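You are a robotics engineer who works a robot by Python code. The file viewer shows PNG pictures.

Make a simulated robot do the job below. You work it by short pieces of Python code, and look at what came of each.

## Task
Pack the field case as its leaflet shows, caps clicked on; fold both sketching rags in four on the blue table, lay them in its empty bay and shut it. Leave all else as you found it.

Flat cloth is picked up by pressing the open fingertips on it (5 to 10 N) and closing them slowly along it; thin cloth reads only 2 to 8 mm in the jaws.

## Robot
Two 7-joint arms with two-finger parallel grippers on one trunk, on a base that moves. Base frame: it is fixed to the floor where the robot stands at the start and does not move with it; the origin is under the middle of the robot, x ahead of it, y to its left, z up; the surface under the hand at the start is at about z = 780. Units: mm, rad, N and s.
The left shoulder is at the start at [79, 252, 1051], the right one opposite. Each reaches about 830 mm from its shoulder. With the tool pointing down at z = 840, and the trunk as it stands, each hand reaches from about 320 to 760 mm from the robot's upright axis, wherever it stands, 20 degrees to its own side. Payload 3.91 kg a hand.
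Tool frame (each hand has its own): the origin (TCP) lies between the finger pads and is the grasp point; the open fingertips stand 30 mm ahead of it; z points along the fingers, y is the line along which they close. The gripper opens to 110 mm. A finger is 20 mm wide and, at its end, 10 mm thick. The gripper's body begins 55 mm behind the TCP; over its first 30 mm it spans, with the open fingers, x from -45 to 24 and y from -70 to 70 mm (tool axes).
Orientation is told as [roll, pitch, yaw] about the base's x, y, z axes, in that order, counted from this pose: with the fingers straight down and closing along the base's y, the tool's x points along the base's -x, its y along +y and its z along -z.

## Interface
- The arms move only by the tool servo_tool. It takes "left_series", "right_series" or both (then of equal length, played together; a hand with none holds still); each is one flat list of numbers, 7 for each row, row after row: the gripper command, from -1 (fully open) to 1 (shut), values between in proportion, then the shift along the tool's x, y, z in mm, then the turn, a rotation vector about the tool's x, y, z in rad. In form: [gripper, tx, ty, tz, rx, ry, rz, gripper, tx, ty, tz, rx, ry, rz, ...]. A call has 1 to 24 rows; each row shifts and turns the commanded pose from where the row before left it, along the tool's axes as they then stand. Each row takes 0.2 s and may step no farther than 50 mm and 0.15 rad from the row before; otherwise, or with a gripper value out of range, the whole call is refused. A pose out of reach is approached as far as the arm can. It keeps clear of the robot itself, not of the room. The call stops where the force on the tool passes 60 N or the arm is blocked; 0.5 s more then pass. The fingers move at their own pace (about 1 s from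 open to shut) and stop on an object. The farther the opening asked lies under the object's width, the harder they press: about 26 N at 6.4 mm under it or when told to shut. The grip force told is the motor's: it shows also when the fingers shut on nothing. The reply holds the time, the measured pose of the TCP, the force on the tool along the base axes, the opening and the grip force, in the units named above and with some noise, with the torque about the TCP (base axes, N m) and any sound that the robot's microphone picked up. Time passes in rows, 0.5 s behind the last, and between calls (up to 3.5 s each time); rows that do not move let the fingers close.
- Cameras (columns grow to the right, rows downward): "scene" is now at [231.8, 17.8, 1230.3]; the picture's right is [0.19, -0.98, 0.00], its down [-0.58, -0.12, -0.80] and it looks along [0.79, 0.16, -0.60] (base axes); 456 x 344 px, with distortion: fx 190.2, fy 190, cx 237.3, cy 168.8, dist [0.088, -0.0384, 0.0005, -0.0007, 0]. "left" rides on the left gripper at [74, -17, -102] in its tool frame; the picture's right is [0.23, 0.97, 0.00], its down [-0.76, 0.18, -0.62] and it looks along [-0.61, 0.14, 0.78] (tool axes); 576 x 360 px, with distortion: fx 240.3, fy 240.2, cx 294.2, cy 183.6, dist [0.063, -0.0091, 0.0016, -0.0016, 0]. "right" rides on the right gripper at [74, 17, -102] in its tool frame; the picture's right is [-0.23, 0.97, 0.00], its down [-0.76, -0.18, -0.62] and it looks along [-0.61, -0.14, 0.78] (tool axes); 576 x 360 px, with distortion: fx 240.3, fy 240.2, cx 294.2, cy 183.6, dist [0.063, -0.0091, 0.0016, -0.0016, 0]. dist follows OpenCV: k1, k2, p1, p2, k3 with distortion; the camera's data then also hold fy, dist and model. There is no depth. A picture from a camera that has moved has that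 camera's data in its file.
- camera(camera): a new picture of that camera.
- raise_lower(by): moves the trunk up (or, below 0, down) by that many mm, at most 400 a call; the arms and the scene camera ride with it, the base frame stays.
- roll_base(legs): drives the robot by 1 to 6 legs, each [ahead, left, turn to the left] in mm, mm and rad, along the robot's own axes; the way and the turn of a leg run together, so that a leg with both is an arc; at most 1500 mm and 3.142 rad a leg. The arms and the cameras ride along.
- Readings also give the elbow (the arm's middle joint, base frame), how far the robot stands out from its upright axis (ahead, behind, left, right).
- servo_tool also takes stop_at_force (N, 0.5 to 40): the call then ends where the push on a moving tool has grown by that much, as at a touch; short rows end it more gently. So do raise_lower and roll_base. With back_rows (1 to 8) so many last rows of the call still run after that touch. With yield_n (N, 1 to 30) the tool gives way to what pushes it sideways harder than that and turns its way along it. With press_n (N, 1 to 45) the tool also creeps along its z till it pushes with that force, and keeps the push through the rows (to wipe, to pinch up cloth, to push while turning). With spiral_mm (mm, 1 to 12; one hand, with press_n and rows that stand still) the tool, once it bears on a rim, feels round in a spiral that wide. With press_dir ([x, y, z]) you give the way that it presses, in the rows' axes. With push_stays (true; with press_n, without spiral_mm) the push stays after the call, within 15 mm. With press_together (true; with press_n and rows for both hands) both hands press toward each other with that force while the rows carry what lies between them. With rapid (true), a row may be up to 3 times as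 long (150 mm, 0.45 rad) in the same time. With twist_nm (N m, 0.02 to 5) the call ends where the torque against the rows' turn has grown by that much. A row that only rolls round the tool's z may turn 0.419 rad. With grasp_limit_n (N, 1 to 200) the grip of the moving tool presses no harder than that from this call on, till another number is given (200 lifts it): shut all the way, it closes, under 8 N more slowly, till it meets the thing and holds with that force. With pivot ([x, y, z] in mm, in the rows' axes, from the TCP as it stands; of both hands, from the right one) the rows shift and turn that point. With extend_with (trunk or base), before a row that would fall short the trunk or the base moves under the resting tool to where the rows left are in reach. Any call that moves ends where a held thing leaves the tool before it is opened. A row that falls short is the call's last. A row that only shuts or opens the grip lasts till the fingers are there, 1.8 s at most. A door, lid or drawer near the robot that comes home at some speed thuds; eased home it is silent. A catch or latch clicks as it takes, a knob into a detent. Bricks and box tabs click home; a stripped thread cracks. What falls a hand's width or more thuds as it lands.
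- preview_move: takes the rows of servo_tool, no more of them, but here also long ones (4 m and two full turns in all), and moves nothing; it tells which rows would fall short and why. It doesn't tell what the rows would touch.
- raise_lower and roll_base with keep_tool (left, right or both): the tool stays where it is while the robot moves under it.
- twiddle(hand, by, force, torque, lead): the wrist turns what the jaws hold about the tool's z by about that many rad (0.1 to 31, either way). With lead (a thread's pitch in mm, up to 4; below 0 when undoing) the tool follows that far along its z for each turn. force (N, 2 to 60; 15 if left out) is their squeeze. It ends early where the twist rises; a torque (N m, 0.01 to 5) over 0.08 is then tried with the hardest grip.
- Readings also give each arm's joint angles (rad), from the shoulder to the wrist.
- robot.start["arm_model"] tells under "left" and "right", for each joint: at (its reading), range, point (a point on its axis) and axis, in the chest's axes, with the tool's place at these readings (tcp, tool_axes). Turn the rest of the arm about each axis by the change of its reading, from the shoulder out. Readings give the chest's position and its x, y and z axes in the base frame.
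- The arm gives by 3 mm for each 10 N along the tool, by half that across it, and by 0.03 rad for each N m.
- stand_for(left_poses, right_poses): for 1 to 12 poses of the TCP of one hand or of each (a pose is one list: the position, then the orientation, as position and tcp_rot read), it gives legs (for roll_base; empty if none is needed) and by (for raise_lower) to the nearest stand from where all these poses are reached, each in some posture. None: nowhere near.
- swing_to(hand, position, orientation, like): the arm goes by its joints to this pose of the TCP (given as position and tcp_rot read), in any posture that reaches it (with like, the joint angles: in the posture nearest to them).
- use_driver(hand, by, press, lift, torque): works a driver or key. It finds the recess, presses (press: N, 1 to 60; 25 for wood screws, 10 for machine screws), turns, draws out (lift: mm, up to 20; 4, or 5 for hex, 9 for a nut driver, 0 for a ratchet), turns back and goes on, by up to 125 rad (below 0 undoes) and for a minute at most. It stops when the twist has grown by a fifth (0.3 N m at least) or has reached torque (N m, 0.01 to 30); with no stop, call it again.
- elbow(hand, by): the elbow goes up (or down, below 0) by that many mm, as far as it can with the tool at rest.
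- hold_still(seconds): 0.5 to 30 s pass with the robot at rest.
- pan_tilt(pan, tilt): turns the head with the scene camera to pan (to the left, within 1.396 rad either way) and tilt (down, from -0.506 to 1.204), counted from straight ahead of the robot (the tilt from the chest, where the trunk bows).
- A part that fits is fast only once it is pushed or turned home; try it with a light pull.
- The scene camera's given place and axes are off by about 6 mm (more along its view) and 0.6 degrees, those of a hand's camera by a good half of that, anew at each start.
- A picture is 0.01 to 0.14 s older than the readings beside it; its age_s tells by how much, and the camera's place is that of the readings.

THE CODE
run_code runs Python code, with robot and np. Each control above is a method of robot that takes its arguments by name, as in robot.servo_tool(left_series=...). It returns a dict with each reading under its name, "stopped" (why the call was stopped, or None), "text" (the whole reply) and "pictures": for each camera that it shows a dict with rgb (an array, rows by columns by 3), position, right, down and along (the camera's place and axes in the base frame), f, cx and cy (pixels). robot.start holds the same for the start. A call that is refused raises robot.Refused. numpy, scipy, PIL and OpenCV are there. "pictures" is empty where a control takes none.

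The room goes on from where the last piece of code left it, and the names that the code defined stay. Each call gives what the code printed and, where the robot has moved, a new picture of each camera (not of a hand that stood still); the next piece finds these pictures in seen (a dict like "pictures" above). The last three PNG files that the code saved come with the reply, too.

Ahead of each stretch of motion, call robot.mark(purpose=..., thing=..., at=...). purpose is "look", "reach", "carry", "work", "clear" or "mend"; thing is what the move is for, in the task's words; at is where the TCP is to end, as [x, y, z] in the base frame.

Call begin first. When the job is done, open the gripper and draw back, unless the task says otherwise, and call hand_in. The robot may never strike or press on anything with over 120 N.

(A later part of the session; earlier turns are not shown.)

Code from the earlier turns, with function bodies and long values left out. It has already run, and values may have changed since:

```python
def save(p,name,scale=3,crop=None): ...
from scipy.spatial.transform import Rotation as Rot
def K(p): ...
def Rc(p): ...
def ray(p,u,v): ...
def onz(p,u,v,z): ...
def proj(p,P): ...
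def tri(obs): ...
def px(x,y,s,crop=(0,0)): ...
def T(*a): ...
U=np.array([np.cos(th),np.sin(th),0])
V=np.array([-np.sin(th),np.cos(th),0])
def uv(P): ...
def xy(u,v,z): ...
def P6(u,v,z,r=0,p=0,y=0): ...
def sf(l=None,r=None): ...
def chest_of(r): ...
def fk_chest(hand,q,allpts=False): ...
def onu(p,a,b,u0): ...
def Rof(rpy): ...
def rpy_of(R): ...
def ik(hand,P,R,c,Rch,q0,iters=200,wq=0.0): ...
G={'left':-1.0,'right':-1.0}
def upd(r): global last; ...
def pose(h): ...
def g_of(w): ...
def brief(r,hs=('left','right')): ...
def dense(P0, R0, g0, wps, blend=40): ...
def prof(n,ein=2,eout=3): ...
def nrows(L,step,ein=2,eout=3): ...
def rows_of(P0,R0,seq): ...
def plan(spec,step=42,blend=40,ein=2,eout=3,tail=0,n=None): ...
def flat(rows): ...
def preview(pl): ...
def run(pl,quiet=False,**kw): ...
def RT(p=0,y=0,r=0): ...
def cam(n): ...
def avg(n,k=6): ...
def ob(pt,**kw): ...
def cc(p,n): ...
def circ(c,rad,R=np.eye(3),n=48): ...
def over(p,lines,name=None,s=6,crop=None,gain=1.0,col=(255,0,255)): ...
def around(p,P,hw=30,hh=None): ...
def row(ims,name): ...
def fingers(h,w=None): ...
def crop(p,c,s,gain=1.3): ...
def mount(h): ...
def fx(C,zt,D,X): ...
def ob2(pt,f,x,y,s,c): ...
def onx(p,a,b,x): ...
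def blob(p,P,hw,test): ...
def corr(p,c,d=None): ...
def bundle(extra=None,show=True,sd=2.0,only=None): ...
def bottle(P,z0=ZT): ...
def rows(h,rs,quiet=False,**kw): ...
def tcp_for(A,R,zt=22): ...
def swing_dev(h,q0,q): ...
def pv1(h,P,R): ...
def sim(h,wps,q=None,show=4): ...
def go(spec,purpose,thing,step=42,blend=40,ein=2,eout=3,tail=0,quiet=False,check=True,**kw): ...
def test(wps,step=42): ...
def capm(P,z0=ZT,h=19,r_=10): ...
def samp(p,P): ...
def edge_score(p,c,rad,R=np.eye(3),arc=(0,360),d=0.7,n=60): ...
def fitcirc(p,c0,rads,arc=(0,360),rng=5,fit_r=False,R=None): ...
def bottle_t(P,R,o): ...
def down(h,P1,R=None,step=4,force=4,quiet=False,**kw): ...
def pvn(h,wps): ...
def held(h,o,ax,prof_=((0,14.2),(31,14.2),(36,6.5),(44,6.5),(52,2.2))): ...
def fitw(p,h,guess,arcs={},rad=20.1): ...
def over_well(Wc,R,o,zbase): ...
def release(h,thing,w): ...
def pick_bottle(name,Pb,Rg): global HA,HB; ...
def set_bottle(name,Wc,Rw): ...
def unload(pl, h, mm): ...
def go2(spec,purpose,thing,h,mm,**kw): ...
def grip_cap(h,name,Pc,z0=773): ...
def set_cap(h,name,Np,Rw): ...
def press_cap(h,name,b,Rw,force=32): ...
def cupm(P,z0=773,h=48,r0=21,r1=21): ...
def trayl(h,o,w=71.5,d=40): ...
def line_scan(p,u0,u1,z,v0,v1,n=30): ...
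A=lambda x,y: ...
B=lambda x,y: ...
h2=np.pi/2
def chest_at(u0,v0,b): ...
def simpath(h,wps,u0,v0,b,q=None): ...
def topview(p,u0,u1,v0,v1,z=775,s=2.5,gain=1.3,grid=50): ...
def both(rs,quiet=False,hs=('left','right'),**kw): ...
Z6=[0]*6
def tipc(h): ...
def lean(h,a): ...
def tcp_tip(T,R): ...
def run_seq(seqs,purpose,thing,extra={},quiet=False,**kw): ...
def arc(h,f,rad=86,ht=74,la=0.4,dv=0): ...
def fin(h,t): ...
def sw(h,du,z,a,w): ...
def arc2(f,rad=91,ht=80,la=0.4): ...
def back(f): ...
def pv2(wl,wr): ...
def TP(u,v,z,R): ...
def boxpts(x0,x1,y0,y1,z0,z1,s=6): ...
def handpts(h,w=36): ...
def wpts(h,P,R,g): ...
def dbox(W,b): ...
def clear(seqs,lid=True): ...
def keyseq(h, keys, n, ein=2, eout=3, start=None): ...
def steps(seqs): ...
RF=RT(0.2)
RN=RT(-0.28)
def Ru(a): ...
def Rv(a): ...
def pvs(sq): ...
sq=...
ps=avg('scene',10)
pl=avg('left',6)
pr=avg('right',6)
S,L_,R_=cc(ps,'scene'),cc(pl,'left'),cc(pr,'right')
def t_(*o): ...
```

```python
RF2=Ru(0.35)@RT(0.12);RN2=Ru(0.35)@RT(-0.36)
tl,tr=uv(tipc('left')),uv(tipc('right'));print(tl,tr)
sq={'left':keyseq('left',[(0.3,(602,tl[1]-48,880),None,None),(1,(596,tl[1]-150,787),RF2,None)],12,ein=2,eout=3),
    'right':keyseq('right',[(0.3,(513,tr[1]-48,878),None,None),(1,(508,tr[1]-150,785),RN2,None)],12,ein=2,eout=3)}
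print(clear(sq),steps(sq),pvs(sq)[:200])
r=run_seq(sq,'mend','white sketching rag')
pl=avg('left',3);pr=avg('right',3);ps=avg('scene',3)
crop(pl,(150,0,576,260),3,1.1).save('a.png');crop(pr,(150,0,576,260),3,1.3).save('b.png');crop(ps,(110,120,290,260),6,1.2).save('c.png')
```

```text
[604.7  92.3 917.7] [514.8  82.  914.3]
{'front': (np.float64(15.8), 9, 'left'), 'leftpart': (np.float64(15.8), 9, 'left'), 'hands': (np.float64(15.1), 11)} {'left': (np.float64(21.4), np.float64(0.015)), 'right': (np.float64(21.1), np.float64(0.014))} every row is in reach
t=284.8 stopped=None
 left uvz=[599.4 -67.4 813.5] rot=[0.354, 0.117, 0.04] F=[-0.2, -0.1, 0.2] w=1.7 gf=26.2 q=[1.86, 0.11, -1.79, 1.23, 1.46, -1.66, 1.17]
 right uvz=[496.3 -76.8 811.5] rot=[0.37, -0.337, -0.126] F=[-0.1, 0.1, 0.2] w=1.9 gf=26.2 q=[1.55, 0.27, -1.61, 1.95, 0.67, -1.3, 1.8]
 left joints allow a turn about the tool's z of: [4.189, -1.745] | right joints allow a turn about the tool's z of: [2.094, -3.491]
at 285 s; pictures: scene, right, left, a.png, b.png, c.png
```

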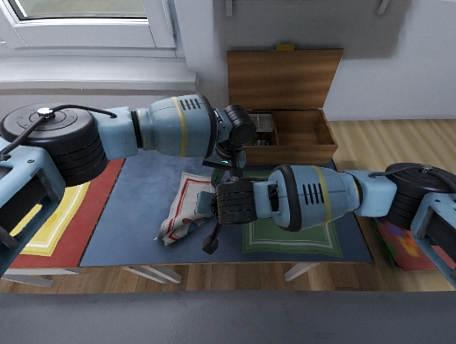

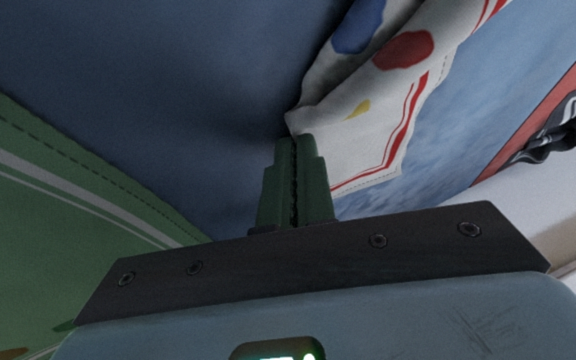

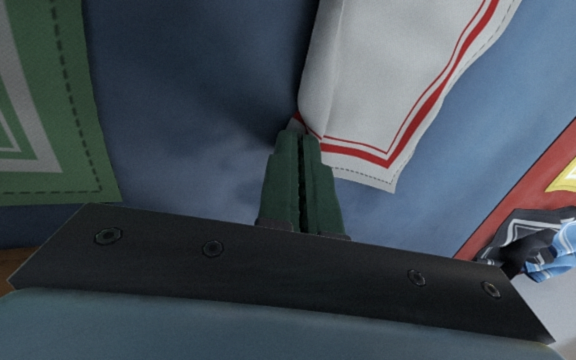

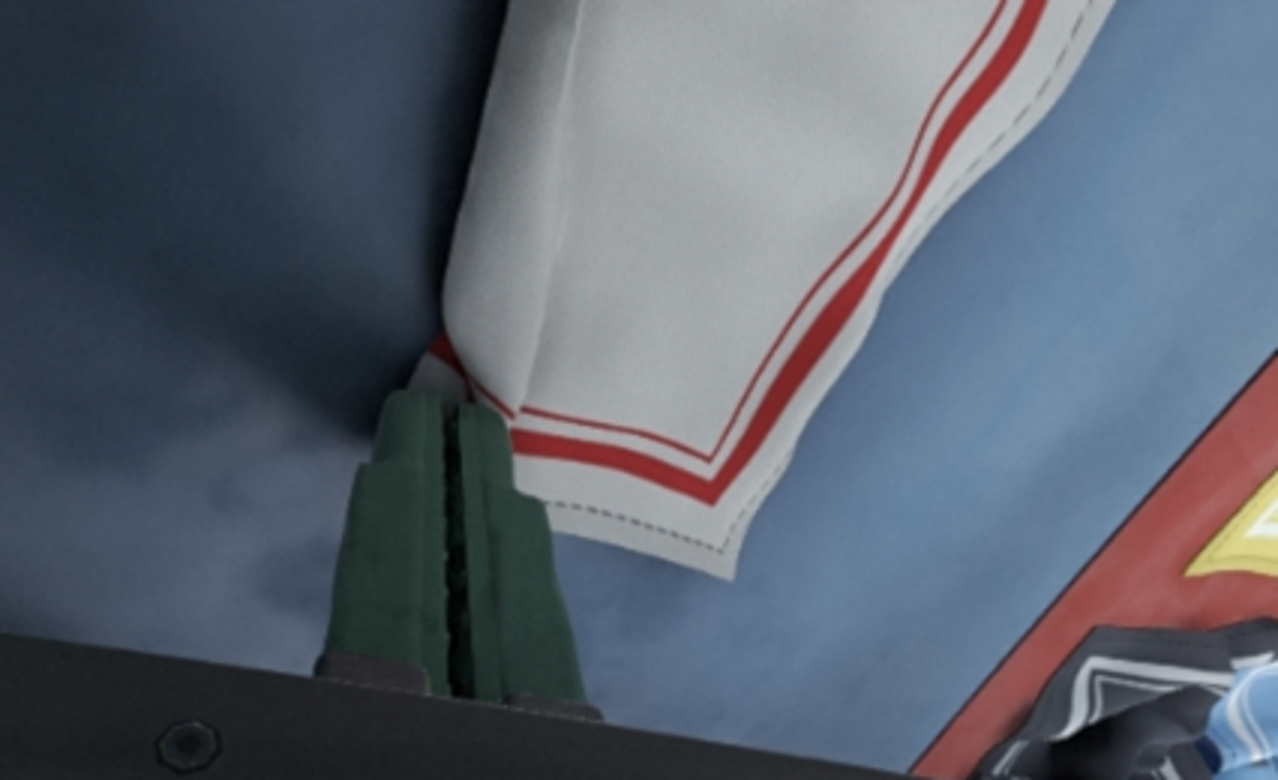

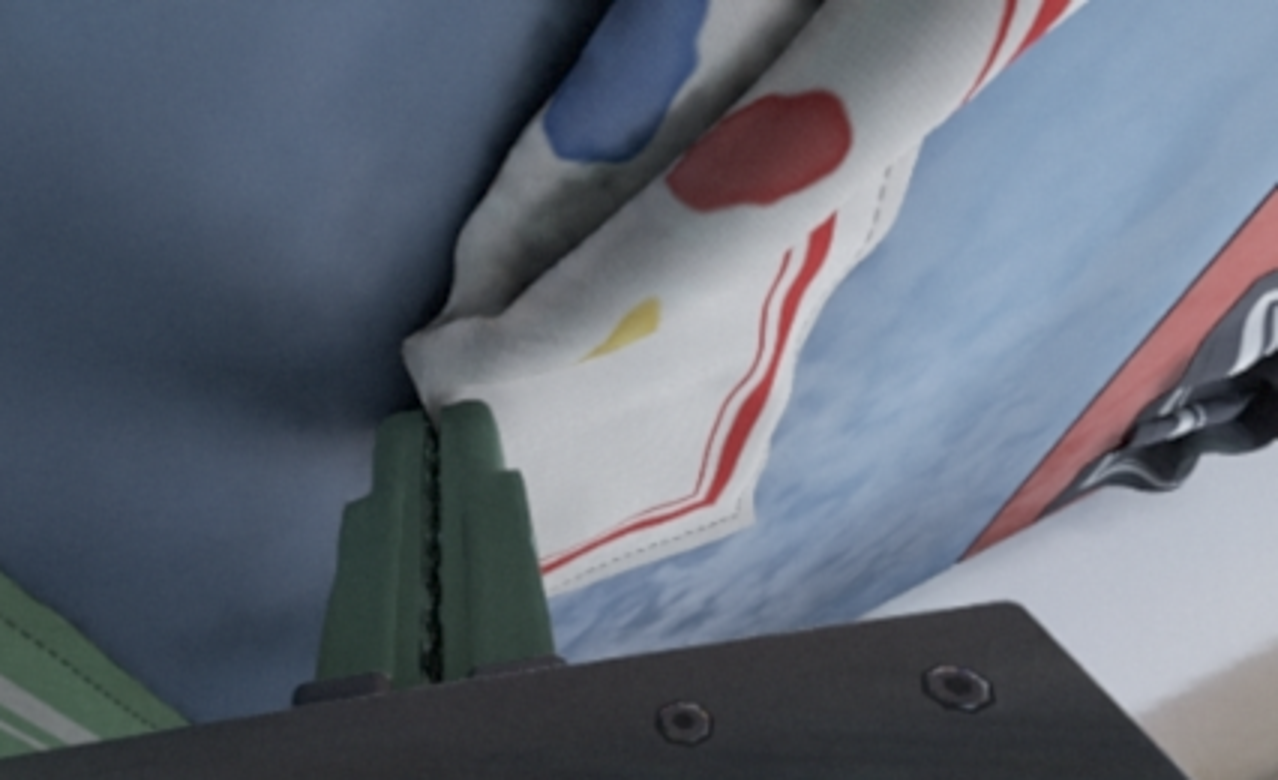

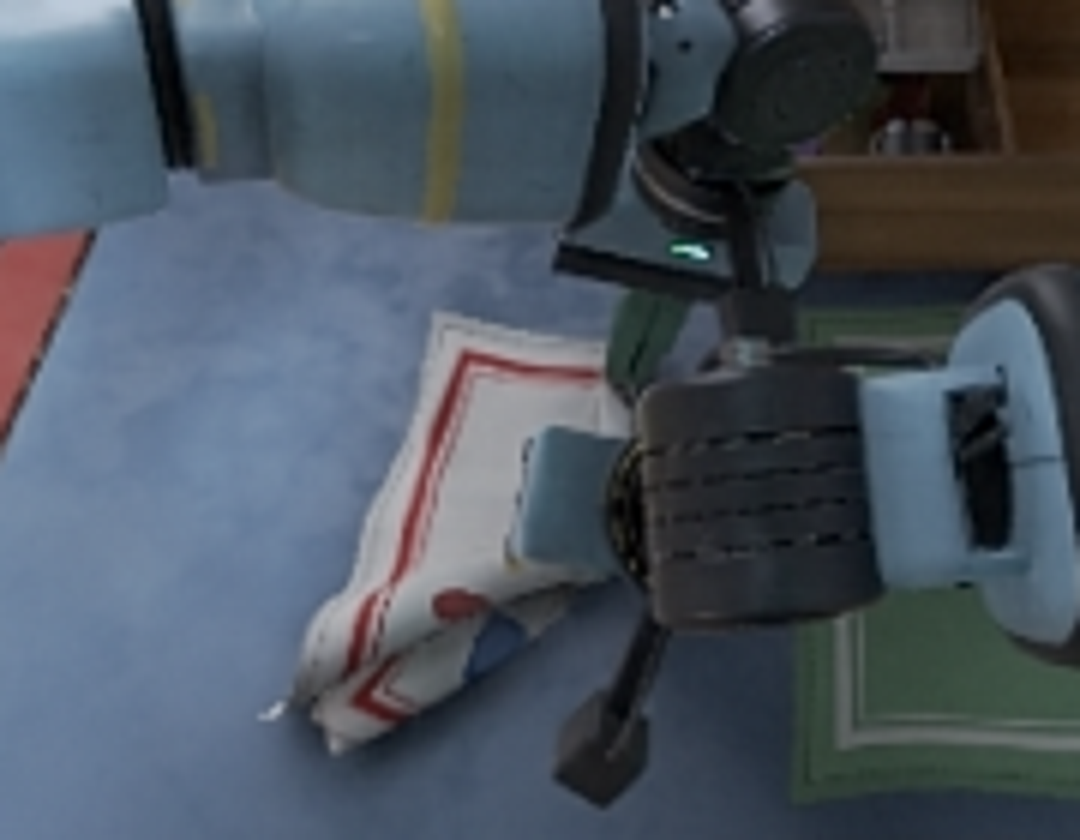

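```python
ps=avg('scene',8);pl=avg('left',4);pr=avg('right',4)
row([topview(cc(ps,'scene'),380,660,-100,140,z=777,s=3,gain=1.1),topview(cc(pl,'left'),380,660,-100,140,z=779,s=3,gain=1.1)],'a.png')
row([topview(cc(pr,'right'),380,660,-110,130,z=777,s=3,gain=1.3)],'b.png')
```

```text
at 285 s; pictures: a.png, b.png
```

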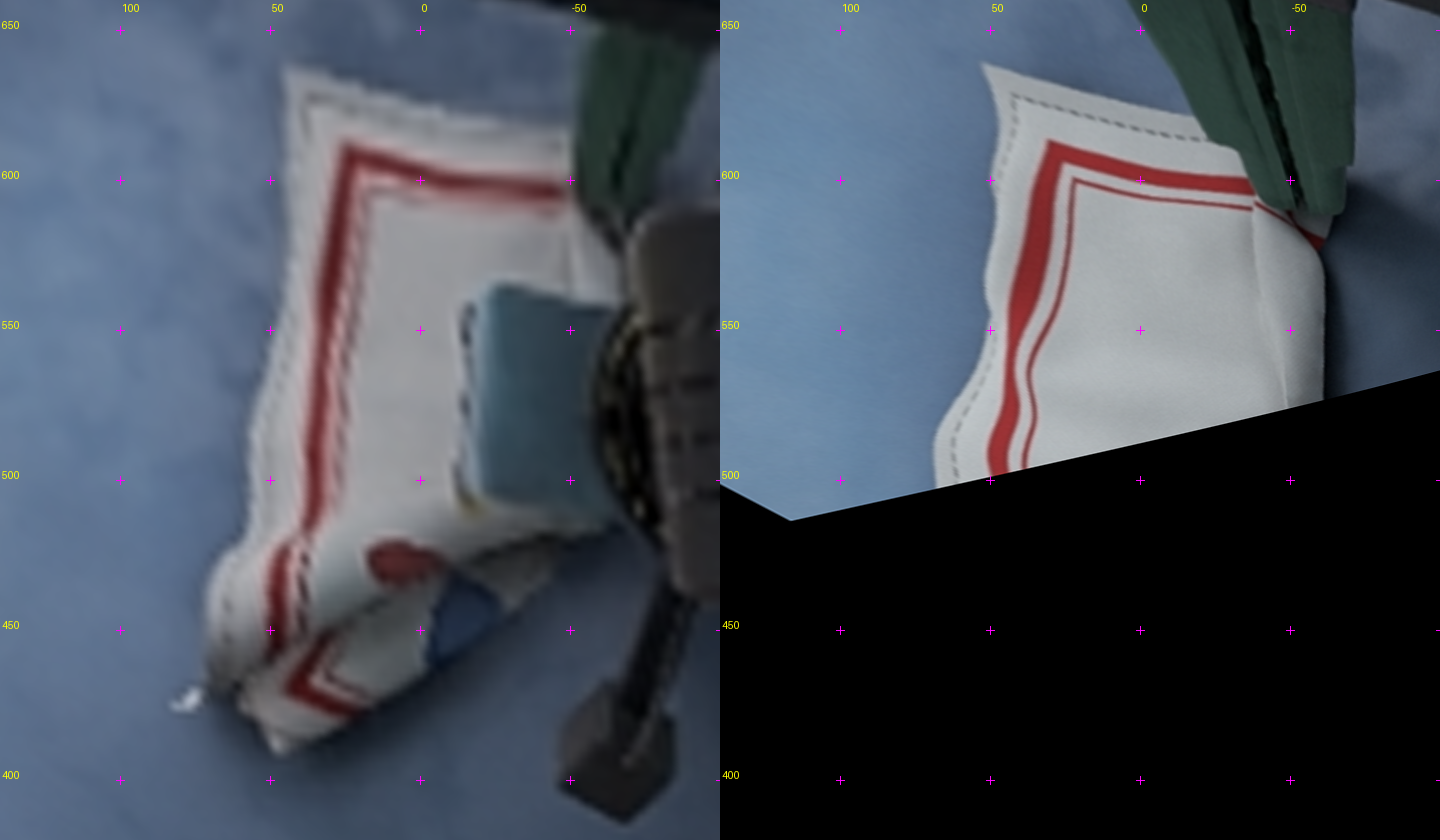

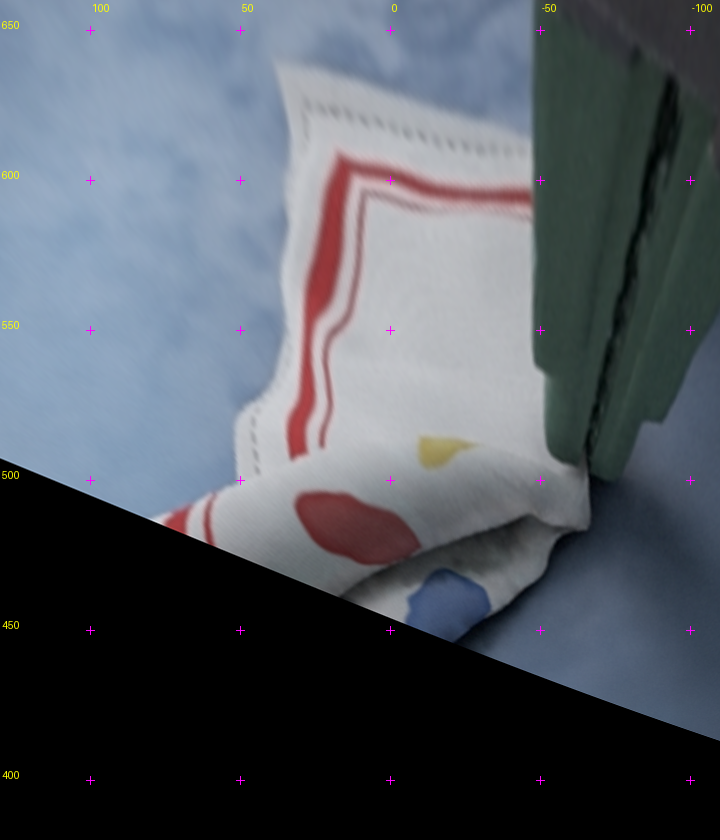

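```python
RLs=RT(0,-h2);RRs=RT(0,h2)
tl,tr=uv(tipc('left')),uv(tipc('right'))
Rp=RT(-0.1)
sq={'left':keyseq('left',[(0.15,(597,tl[1]-12,815),None,30),(0.55,(600,95,850),RT(0,-0.7),30),(1,(590,190,840),RLs,30)],16,ein=2,eout=3),
    'right':keyseq('right',[(0.15,(503,tr[1]-12,813),None,29),(0.45,(520,-55,830),None,29),(0.85,(612,12,803),Rp,29),(1,(619,16,783),None,29)],16,ein=2,eout=3)}
print(clear(sq),steps(sq),pvs(sq)[:300])
```

```text
{'front': (np.float64(16.2), 0, 'left'), 'leftpart': (np.float64(16.2), 0, 'left'), 'hands': (np.float64(2.6), 4)} {'left': (np.float64(43.0), np.float64(0.149)), 'right': (np.float64(29.9), np.float64(0.08))} right hand would fall short: row 14, 15 (row 14: the arm would meet the robot's body; short by 5.0 mm and 0.0 rad; no clear posture reaches the last pose from here; it does with the base -71.0 mm ahead and 71.0 to the left and the trunk moved by -150.0; with extend_with the robot looks for a place f
at 285 s; pictures: scene
```

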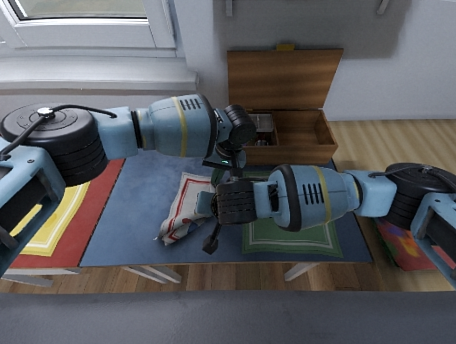

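```python
sq={'left':keyseq('left',[(0.1,(tl[0],tl[1]-1,tl[2]+1),None,30),(0.5,(597,tl[1]-8,812),None,30),(1,(600,tl[1]+50,845),RT(0.05,-0.3),30)],8,ein=2,eout=2),
    'right':keyseq('right',[(0.1,(tr[0],tr[1]-1,tr[2]+1),None,29),(0.5,(501,tr[1]-10,810),None,29),(1,(500,tr[1]-25,835),RT(-0.25),29)],8,ein=2,eout=2)}
for h in sq: sq[h]=[(*pose(h),g_of(30))]+[(P,R,g_of(30 if h=='left' else 29)) for P,R,g in sq[h]]
print(clear(sq),steps(sq),pvs(sq)[:300])
r=run_seq(sq,'clear','white sketching rag')
robot.mark(purpose='mend',thing='white sketching rag',at=[float(a) for a in pose('right')[0]+V*110])
r=upd(robot.roll_base(legs=[[0,110,0]]));brief(r)
print(r['text'][-700:])
ps=avg('scene',8);pl=avg('left',4);pr=avg('right',4)
row([topview(cc(ps,'scene'),380,680,-120,140,z=777,s=2.2,gain=1.1),topview(cc(pl,'left'),380,680,-120,140,z=779,s=2.2,gain=1.1),topview(cc(pr,'right'),380,680,-120,140,z=777,s=2.2,gain=1.3)],'a.png')
```

```text
{'front': (np.float64(15.7), 0, 'left'), 'leftpart': (np.float64(15.7), 0, 'left'), 'hands': (np.float64(1.9), 7)} {'left': (np.float64(26.9), np.float64(0.158)), 'right': (np.float64(12.5), np.float64(0.122))} every row is in reach
Traceback (most recent call last):
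  File "code122", line 5, in <module>
    r=run_seq(sq,'clear','white sketching rag')
  File "code93", line 15, in run_seq
    return run(pl,quiet,**kw)
  File "code7", line 62, in run
    r=upd(robot.servo_tool(**{h+'_series':flat(r_[i:i+sz]) for h,r_ in pl.items()},**kw))
          ~~~~~~~~~~~~~~~~^^^^^^^^^^^^^^^^^^^^^^^^^^^^^^^^^^^^^^^^^^^^^^^^^^^^^^^^^^^^^^
Refused: row 6 steps farther than a row can; nothing moved
at 285 s; pictures: scene
```

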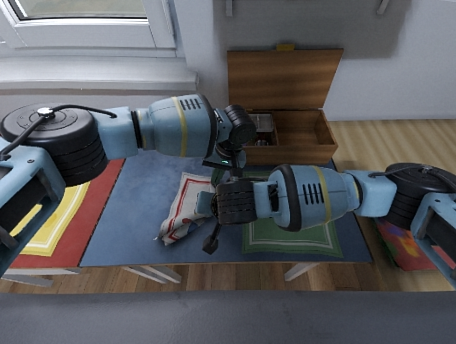

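```python
def exe(sq,purpose,thing,mc=8,lid=True,**kw):
    c=clear(sq,lid);s=steps(sq);print({k:(float(v[0]),)+tuple(v[1:]) for k,v in c.items()},{k:tuple(map(float,v)) for k,v in s.items()})
    assert all(v[0]>=mc for v in c.values()),'clearance'
    assert all(v[0]<=49 and v[1]<=0.149 for v in s.values()),'steps'
    return run_seq(sq,purpose,thing,**kw)
sq={'left':keyseq('left',[(0.1,(tl[0],tl[1]-1,tl[2]+1),None,30),(0.4,(599,tl[1]-8,810),None,30),(1,(612,tl[1]+50,845),RT(0.1,-0.15),30)],9,ein=2,eout=2),
    'right':keyseq('right',[(0.1,(tr[0],tr[1]-1,tr[2]+1),None,29),(0.4,(499,tr[1]-10,808),None,29),(1,(495,tr[1]-35,835),Ru(0.15)@RT(-0.3),29)],9,ein=2,eout=2)}
for h in sq: sq[h]=[(*pose(h),g_of(30))]+[(P,R,g_of(30)) for P,R,g in sq[h]]
r=exe(sq,'clear','white sketching rag')
robot.mark(purpose='mend',thing='white sketching rag',at=[float(a) for a in pose('right')[0]+V*110])
r=upd(robot.roll_base(legs=[[0,110,0]]));brief(r)
print(r['text'][-700:])
ps=avg('scene',8);pl=avg('left',4);pr=avg('right',4)
row([topview(cc(ps,'scene'),380,680,-120,140,z=777,s=2.2,gain=1.1),topview(cc(pl,'left'),380,680,-120,140,z=779,s=2.2,gain=1.1),topview(cc(pr,'right'),380,680,-120,140,z=777,s=2.2,gain=1.3)],'a.png')
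```

```text
{'front': (15.7, 0, 'left'), 'leftpart': (15.7, 0, 'left'), 'hands': (15.4, 0)} {'left': (22.1, 0.091), 'right': (12.8, 0.049)}
t=287.5 stopped=None
 left uvz=[614.5  -7.9 874.9] rot=[0.002, 0.099, -0.152] F=[0.4, -0.3, 0.4] w=29.6 gf=0.0 q=[1.92, 0.46, -1.64, 1.51, 1.56, -1.51, 0.9]
 right uvz=[ 486.4 -106.9  863.5] rot=[0.157, -0.295, -0.046] F=[0.2, -0.1, 0.1] w=29.8 gf=0.1 q=[1.7, 0.26, -1.56, 2.02, 0.92, -1.55, 1.77]
 left joints allow a turn about the tool's z of: [3.84, -2.094] | right joints allow a turn about the tool's z of: [1.745, -5.236]
t=289.4 stopped=None
 left uvz=[614.7 102.1 875.2] rot=[0.003, 0.099, -0.15] F=[-0.1, -0.2, 0.4] w=29.6 gf=0.0 q=[1.92, 0.46, -1.64, 1.51, 1.56, -1.52, 0.9]
 right uvz=[487.    2.7 863.6] rot=[0.157, -0.295, -0.047] F=[-0.1, 0.1, 0.3] w=29.8 gf=0.0 q=[1.7, 0.26, -1.56, 2.02, 0.92, -1.55, 1.77]
p_force: 0.0
left_joint angles: [1.925, 0.461, -1.637, 1.506, 1.557, -1.515, 0.899]
left_elbow: [375.1, 436.0, 1104.2]
right_position: [475.9, 103.2, 863.6]
right_tcp_rot: [0.157, -0.295, 0.161]
right_wrist_force: [-0.1, 0.1, 0.3]
right_moment: [-0.03, 0.0, 0.01]
right_width: 29.8
right_grasp_force: 0.0
right_joint angles: [1.695, 0.257, -1.562, 2.023, 0.922, -1.552, 1.766]
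right_elbow: [517.0, -230.0, 1031.0]
trunk travel left (down, up): [-403.0, 111.0]
robot x, y, heading: [87.5, -8.2, 0.208]
stands out: [600.0, 290.0, 440.0, 360.0]
chest position: [131.7, 3.4, 1148.8]
chest axes: [[0.8758, 0.184, -0.4463], [-0.2058, 0.9786, -0.0003], [0.4366, 0.0921, 0.8949]]
head pan, tilt: [0.0, 0.948]
at 289 s; pictures: scene, right, left, a.png
```

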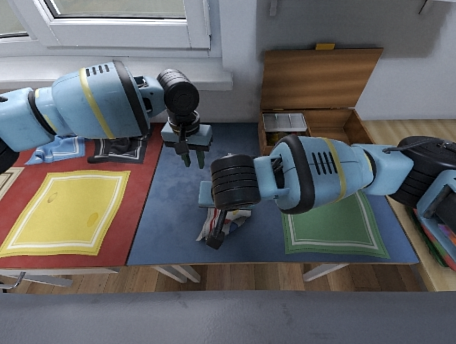

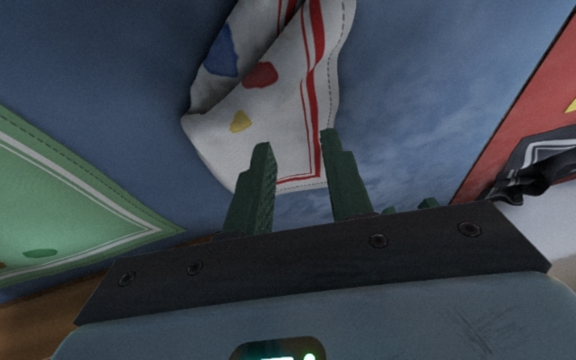

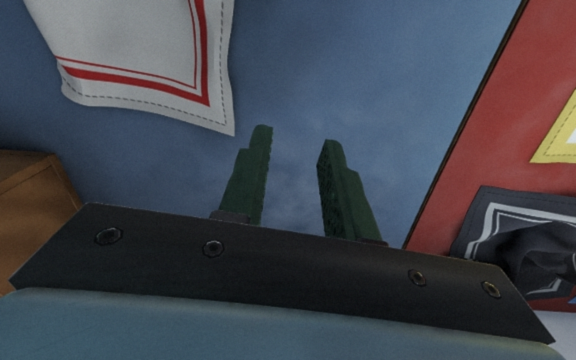

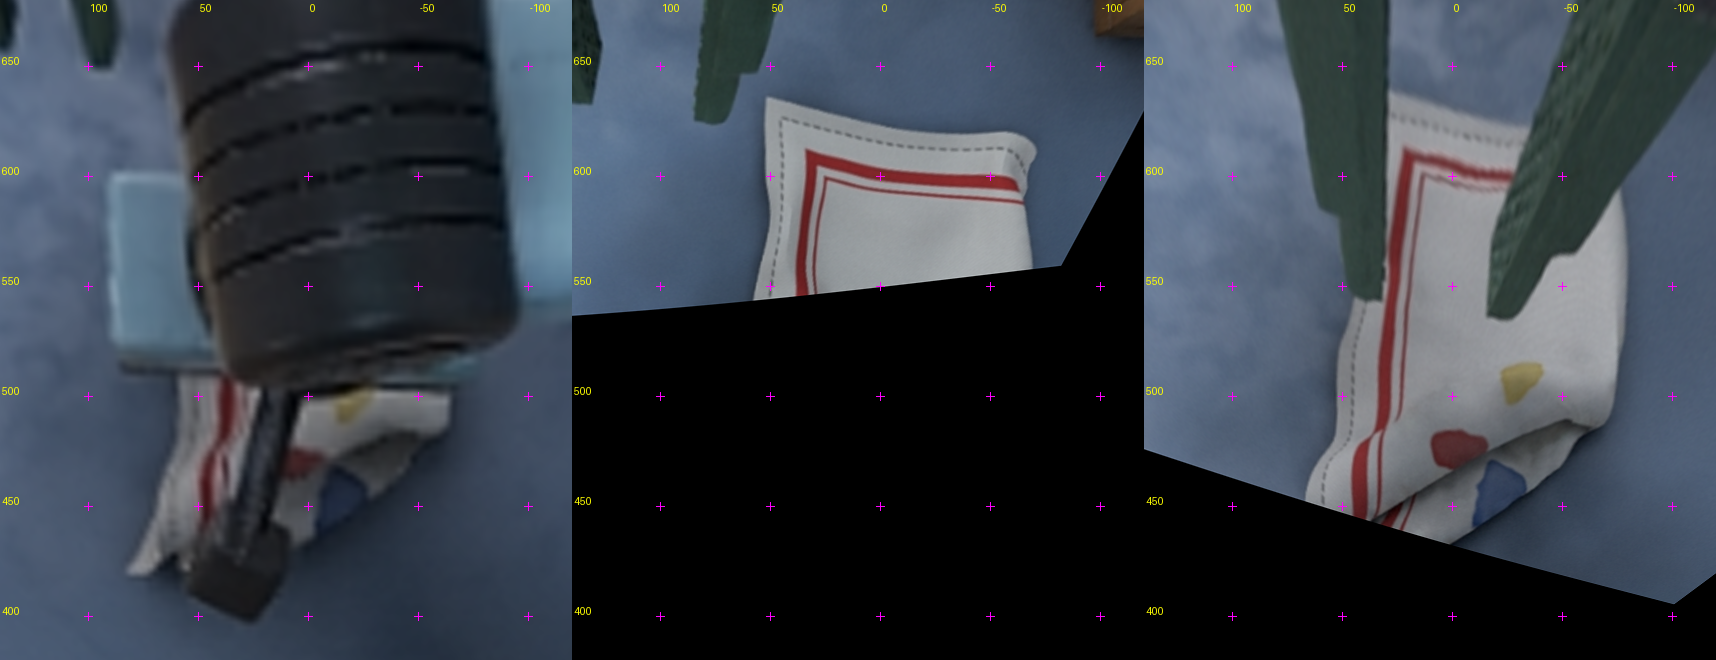

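```python
Rp=RT(-0.08)
sq={'left':keyseq('left',[(0.45,(612,175,850),RT(0,-0.8),30),(1,(598,175,830),RLs,30)],14,ein=2,eout=3),
    'right':keyseq('right',[(0.3,(515,0,835),None,29),(0.82,(613,16,805),Rp,29),(1,(618,18,784),None,29)],14,ein=2,eout=3)}
r=exe(sq,'mend','white sketching rag')
pl=avg('left',4);pr=avg('right',4)
row([topview(cc(pl,'left'),520,680,-80,140,z=779,s=3.5,gain=1.1),topview(cc(pr,'right'),520,680,-90,130,z=777,s=3.5,gain=1.3)],'a.png')
crop(pl,(100,0,500,250),3.5,1.2).save('b.png')
```

```text
{'hands': (30.3, 12)} {'left': (19.2, 0.127), 'right': (23.6, 0.044)}
t=292.7 stopped=None
 left uvz=[597.8 175.  859.5] rot=[0.002, -0.002, -1.573] F=[0.3, -0.1, 0.8] w=29.6 gf=0.1 q=[1.91, 0.7, -1.68, 1.73, 1.45, -1.4, -0.54]
 right uvz=[615.4  17.9 813.6] rot=[-0.002, -0.08, -0.002] F=[-0.3, -0.1, 0.4] w=29.8 gf=0.1 q=[1.71, 0.03, -1.53, 1.23, 1.18, -1.46, 1.22]
 left joints allow a turn about the tool's z of: [2.443, -3.491] | right joints allow a turn about the tool's z of: [2.269, -4.189]
at 293 s; pictures: scene, right, left, a.png, b.png
```

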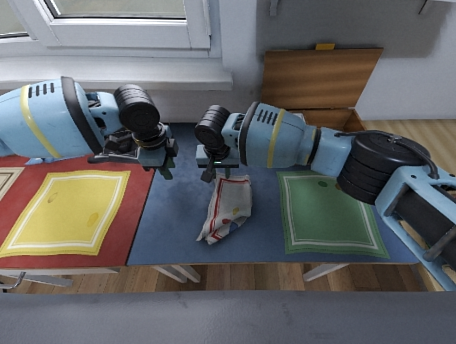

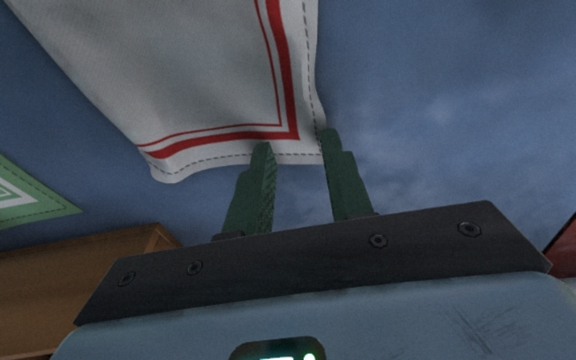

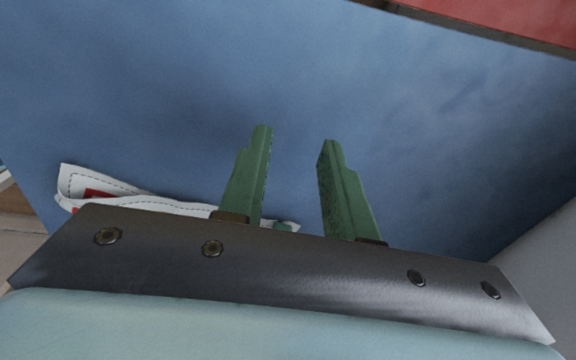

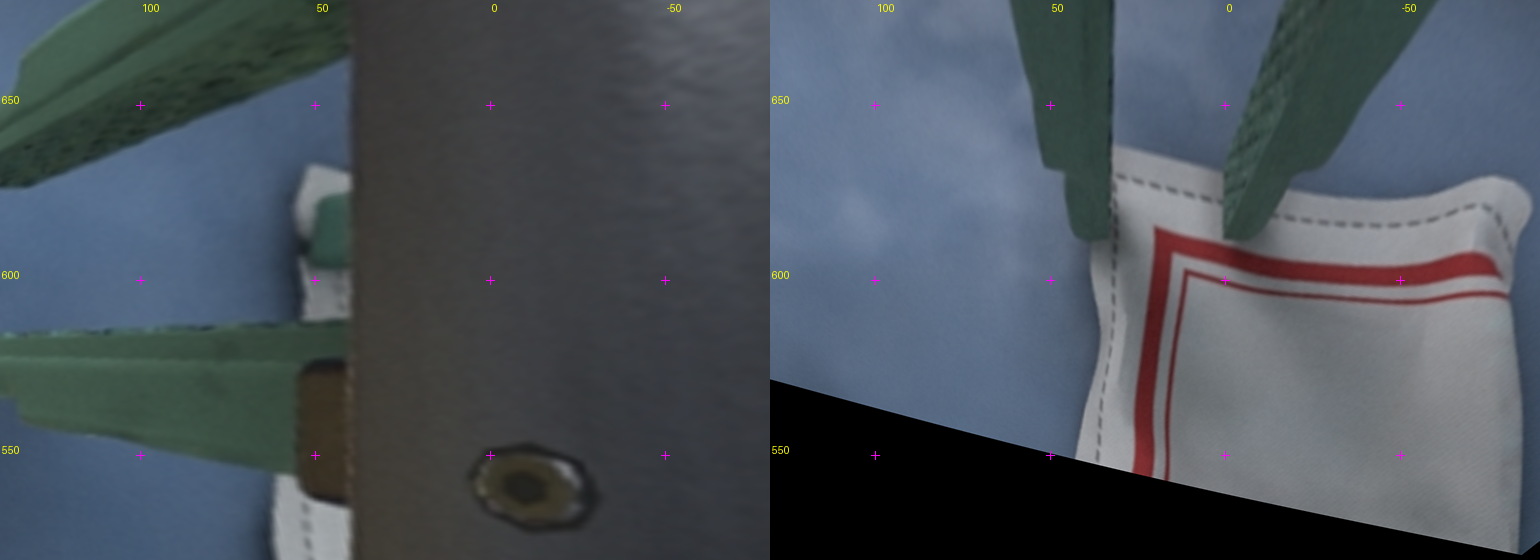

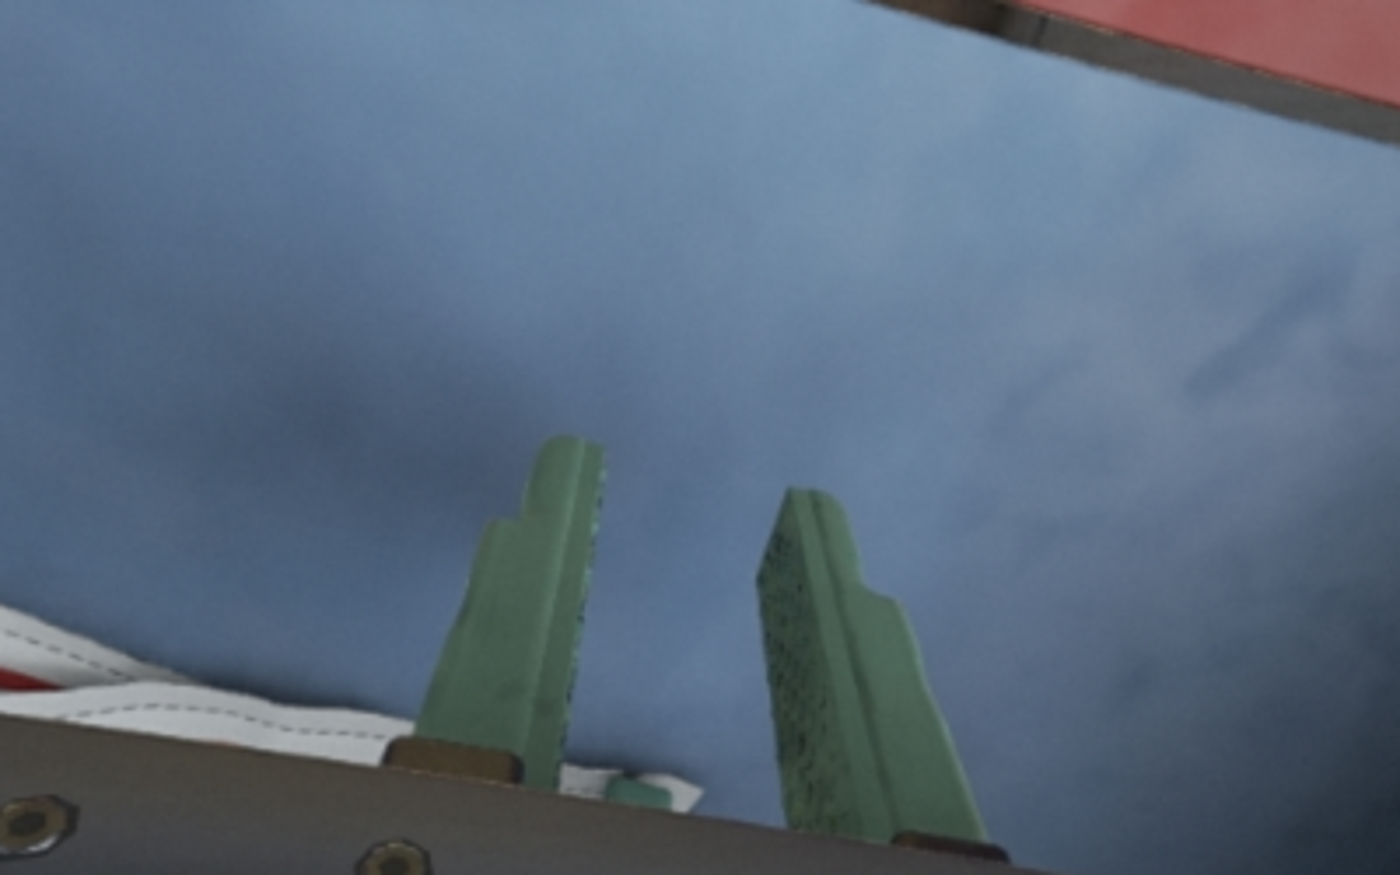

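```python
robot.mark(purpose='mend',thing='white sketching rag',at=[float(a) for a in pose('right')[0]-[0,0,8]])
r=both([[G['right']]+Z6]*4,hs=('right',),press_n=7)
r=both([[g_of(w)]+Z6 for w in(24,18,12,3.5)],hs=('right',),press_n=7)
print(uv(tipc('right')))
pr=avg('right',3);crop(pr,(130,30,430,230),4.5,1.4).save('a.png')
```

```text
t=294.1 stopped=None
 right uvz=[616.4  18.9 806.2] rot=[-0.005, -0.084, 0.001] F=[0.2, 0.1, 6.7] w=29.0 gf=0.2 q=[1.7, 0.02, -1.54, 1.21, 1.17, -1.45, 1.2]
 right joints allow a turn about the tool's z of: [2.269, -4.189]
t=296.3 stopped=None
 right uvz=[616.2  19.2 806.2] rot=[0.002, -0.08, 0.005] F=[-0.3, 1.0, 6.1] w=4.0 gf=0.3 q=[1.7, 0.02, -1.53, 1.21, 1.18, -1.45, 1.2]
 right joints allow a turn about the tool's z of: [2.269, -4.189]
[618.6  19.2 776.3]
at 296 s; pictures: scene, right, a.png
```

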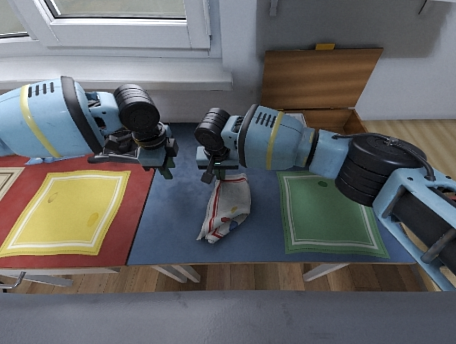

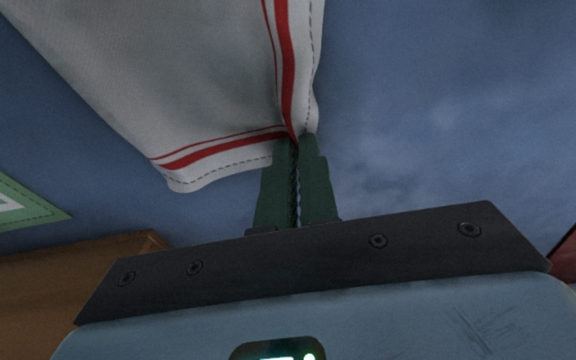

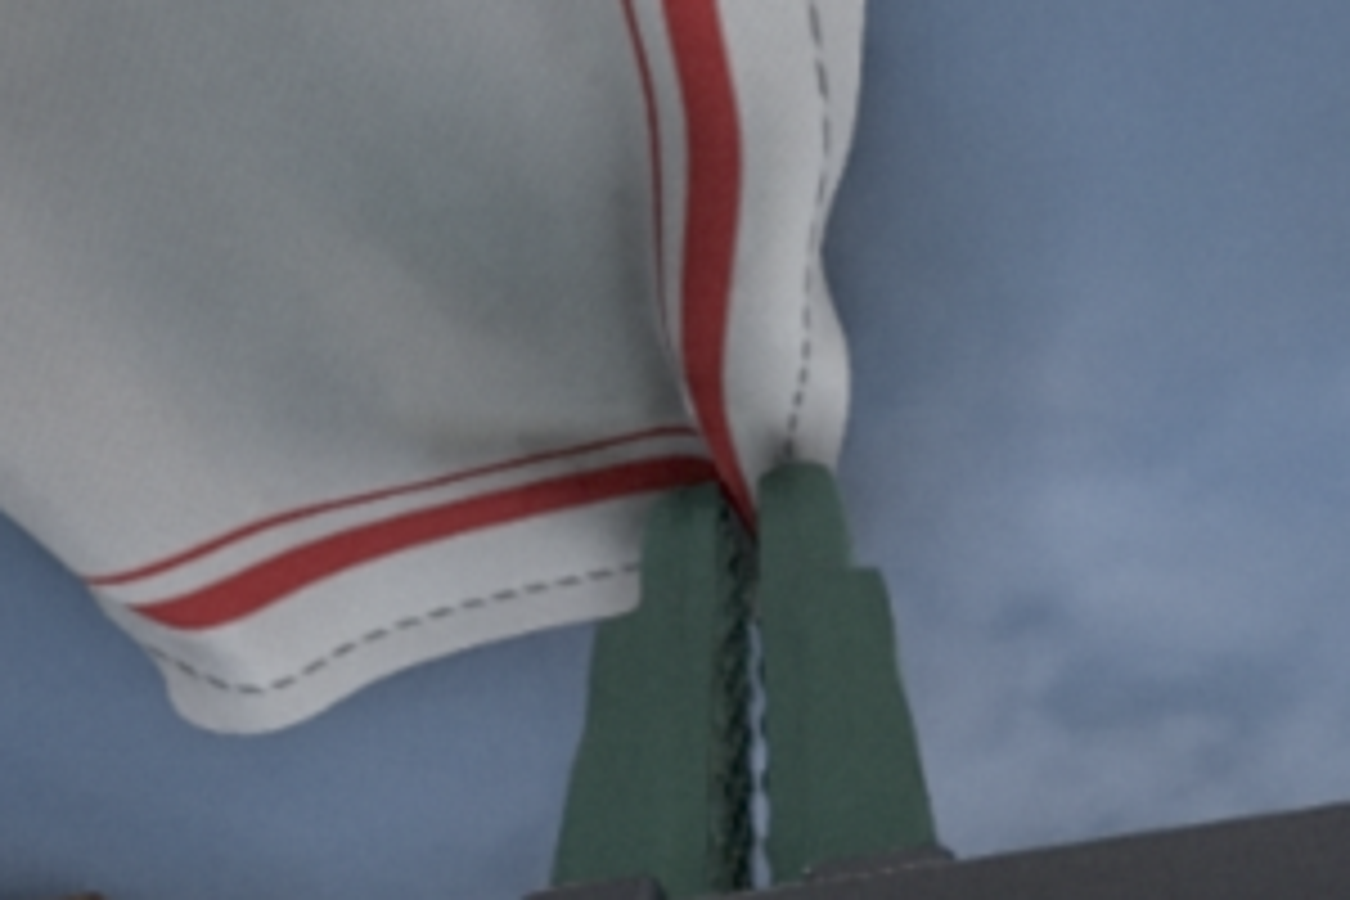

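```python
r=both([[1]+Z6],hs=('right',),press_n=7)
sq={'right':keyseq('right',[(0.3,(614,-5,835),RT(-0.05,0.45),None),(0.65,(606,-65,866),RT(-0.05,1.0),None),(1,(598,-125,858),RRs,None)],14,ein=2,eout=2),
    'left':keyseq('left',[(0.4,(598,165,828),None,None),(1,(596,85,815),None,None)],14,ein=2,eout=2)}
r=exe(sq,'mend','white sketching rag',extra={'right':3.5})
ps=avg('scene',6);pl=avg('left',4)
row([topview(cc(ps,'scene'),380,680,-120,140,z=777,s=3,gain=1.1),topview(cc(pl,'left'),380,680,-120,140,z=779,s=3,gain=1.1)],'a.png')
crop(pl,(0,0,500,250),3,1.2).save('b.png')
```

```text
t=296.9 stopped=None
 right uvz=[616.4  19.2 806.3] rot=[0.003, -0.082, 0.001] F=[-0.6, 0.3, 6.9] w=2.3 gf=26.2 q=[1.7, 0.03, -1.53, 1.22, 1.17, -1.45, 1.2]
 right joints allow a turn about the tool's z of: [2.269, -4.189]
{'hands': (31.9, 0)} {'right': (18.8, 0.136), 'left': (15.1, 0.0)}
t=300.2 stopped=None
 right uvz=[ 598.2 -125.5  888.5] rot=[-0.002, 0.003, 1.569] F=[0.2, 0.3, 0.5] w=2.3 gf=26.1 q=[1.87, 0.46, -1.53, 1.65, 1.42, -1.55, -0.39]
 left uvz=[596.1  84.6 845.3] rot=[0.002, -0.002, -1.571] F=[-0.3, 0.0, 0.3] w=29.6 gf=0.0 q=[1.89, 0.48, -1.69, 1.64, 1.43, -1.4, -0.39]
 left joints allow a turn about the tool's z of: [2.618, -3.665] | right joints allow a turn about the tool's z of: [3.491, -2.618]
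at 300 s; pictures: scene, right, left, a.png, b.png
```

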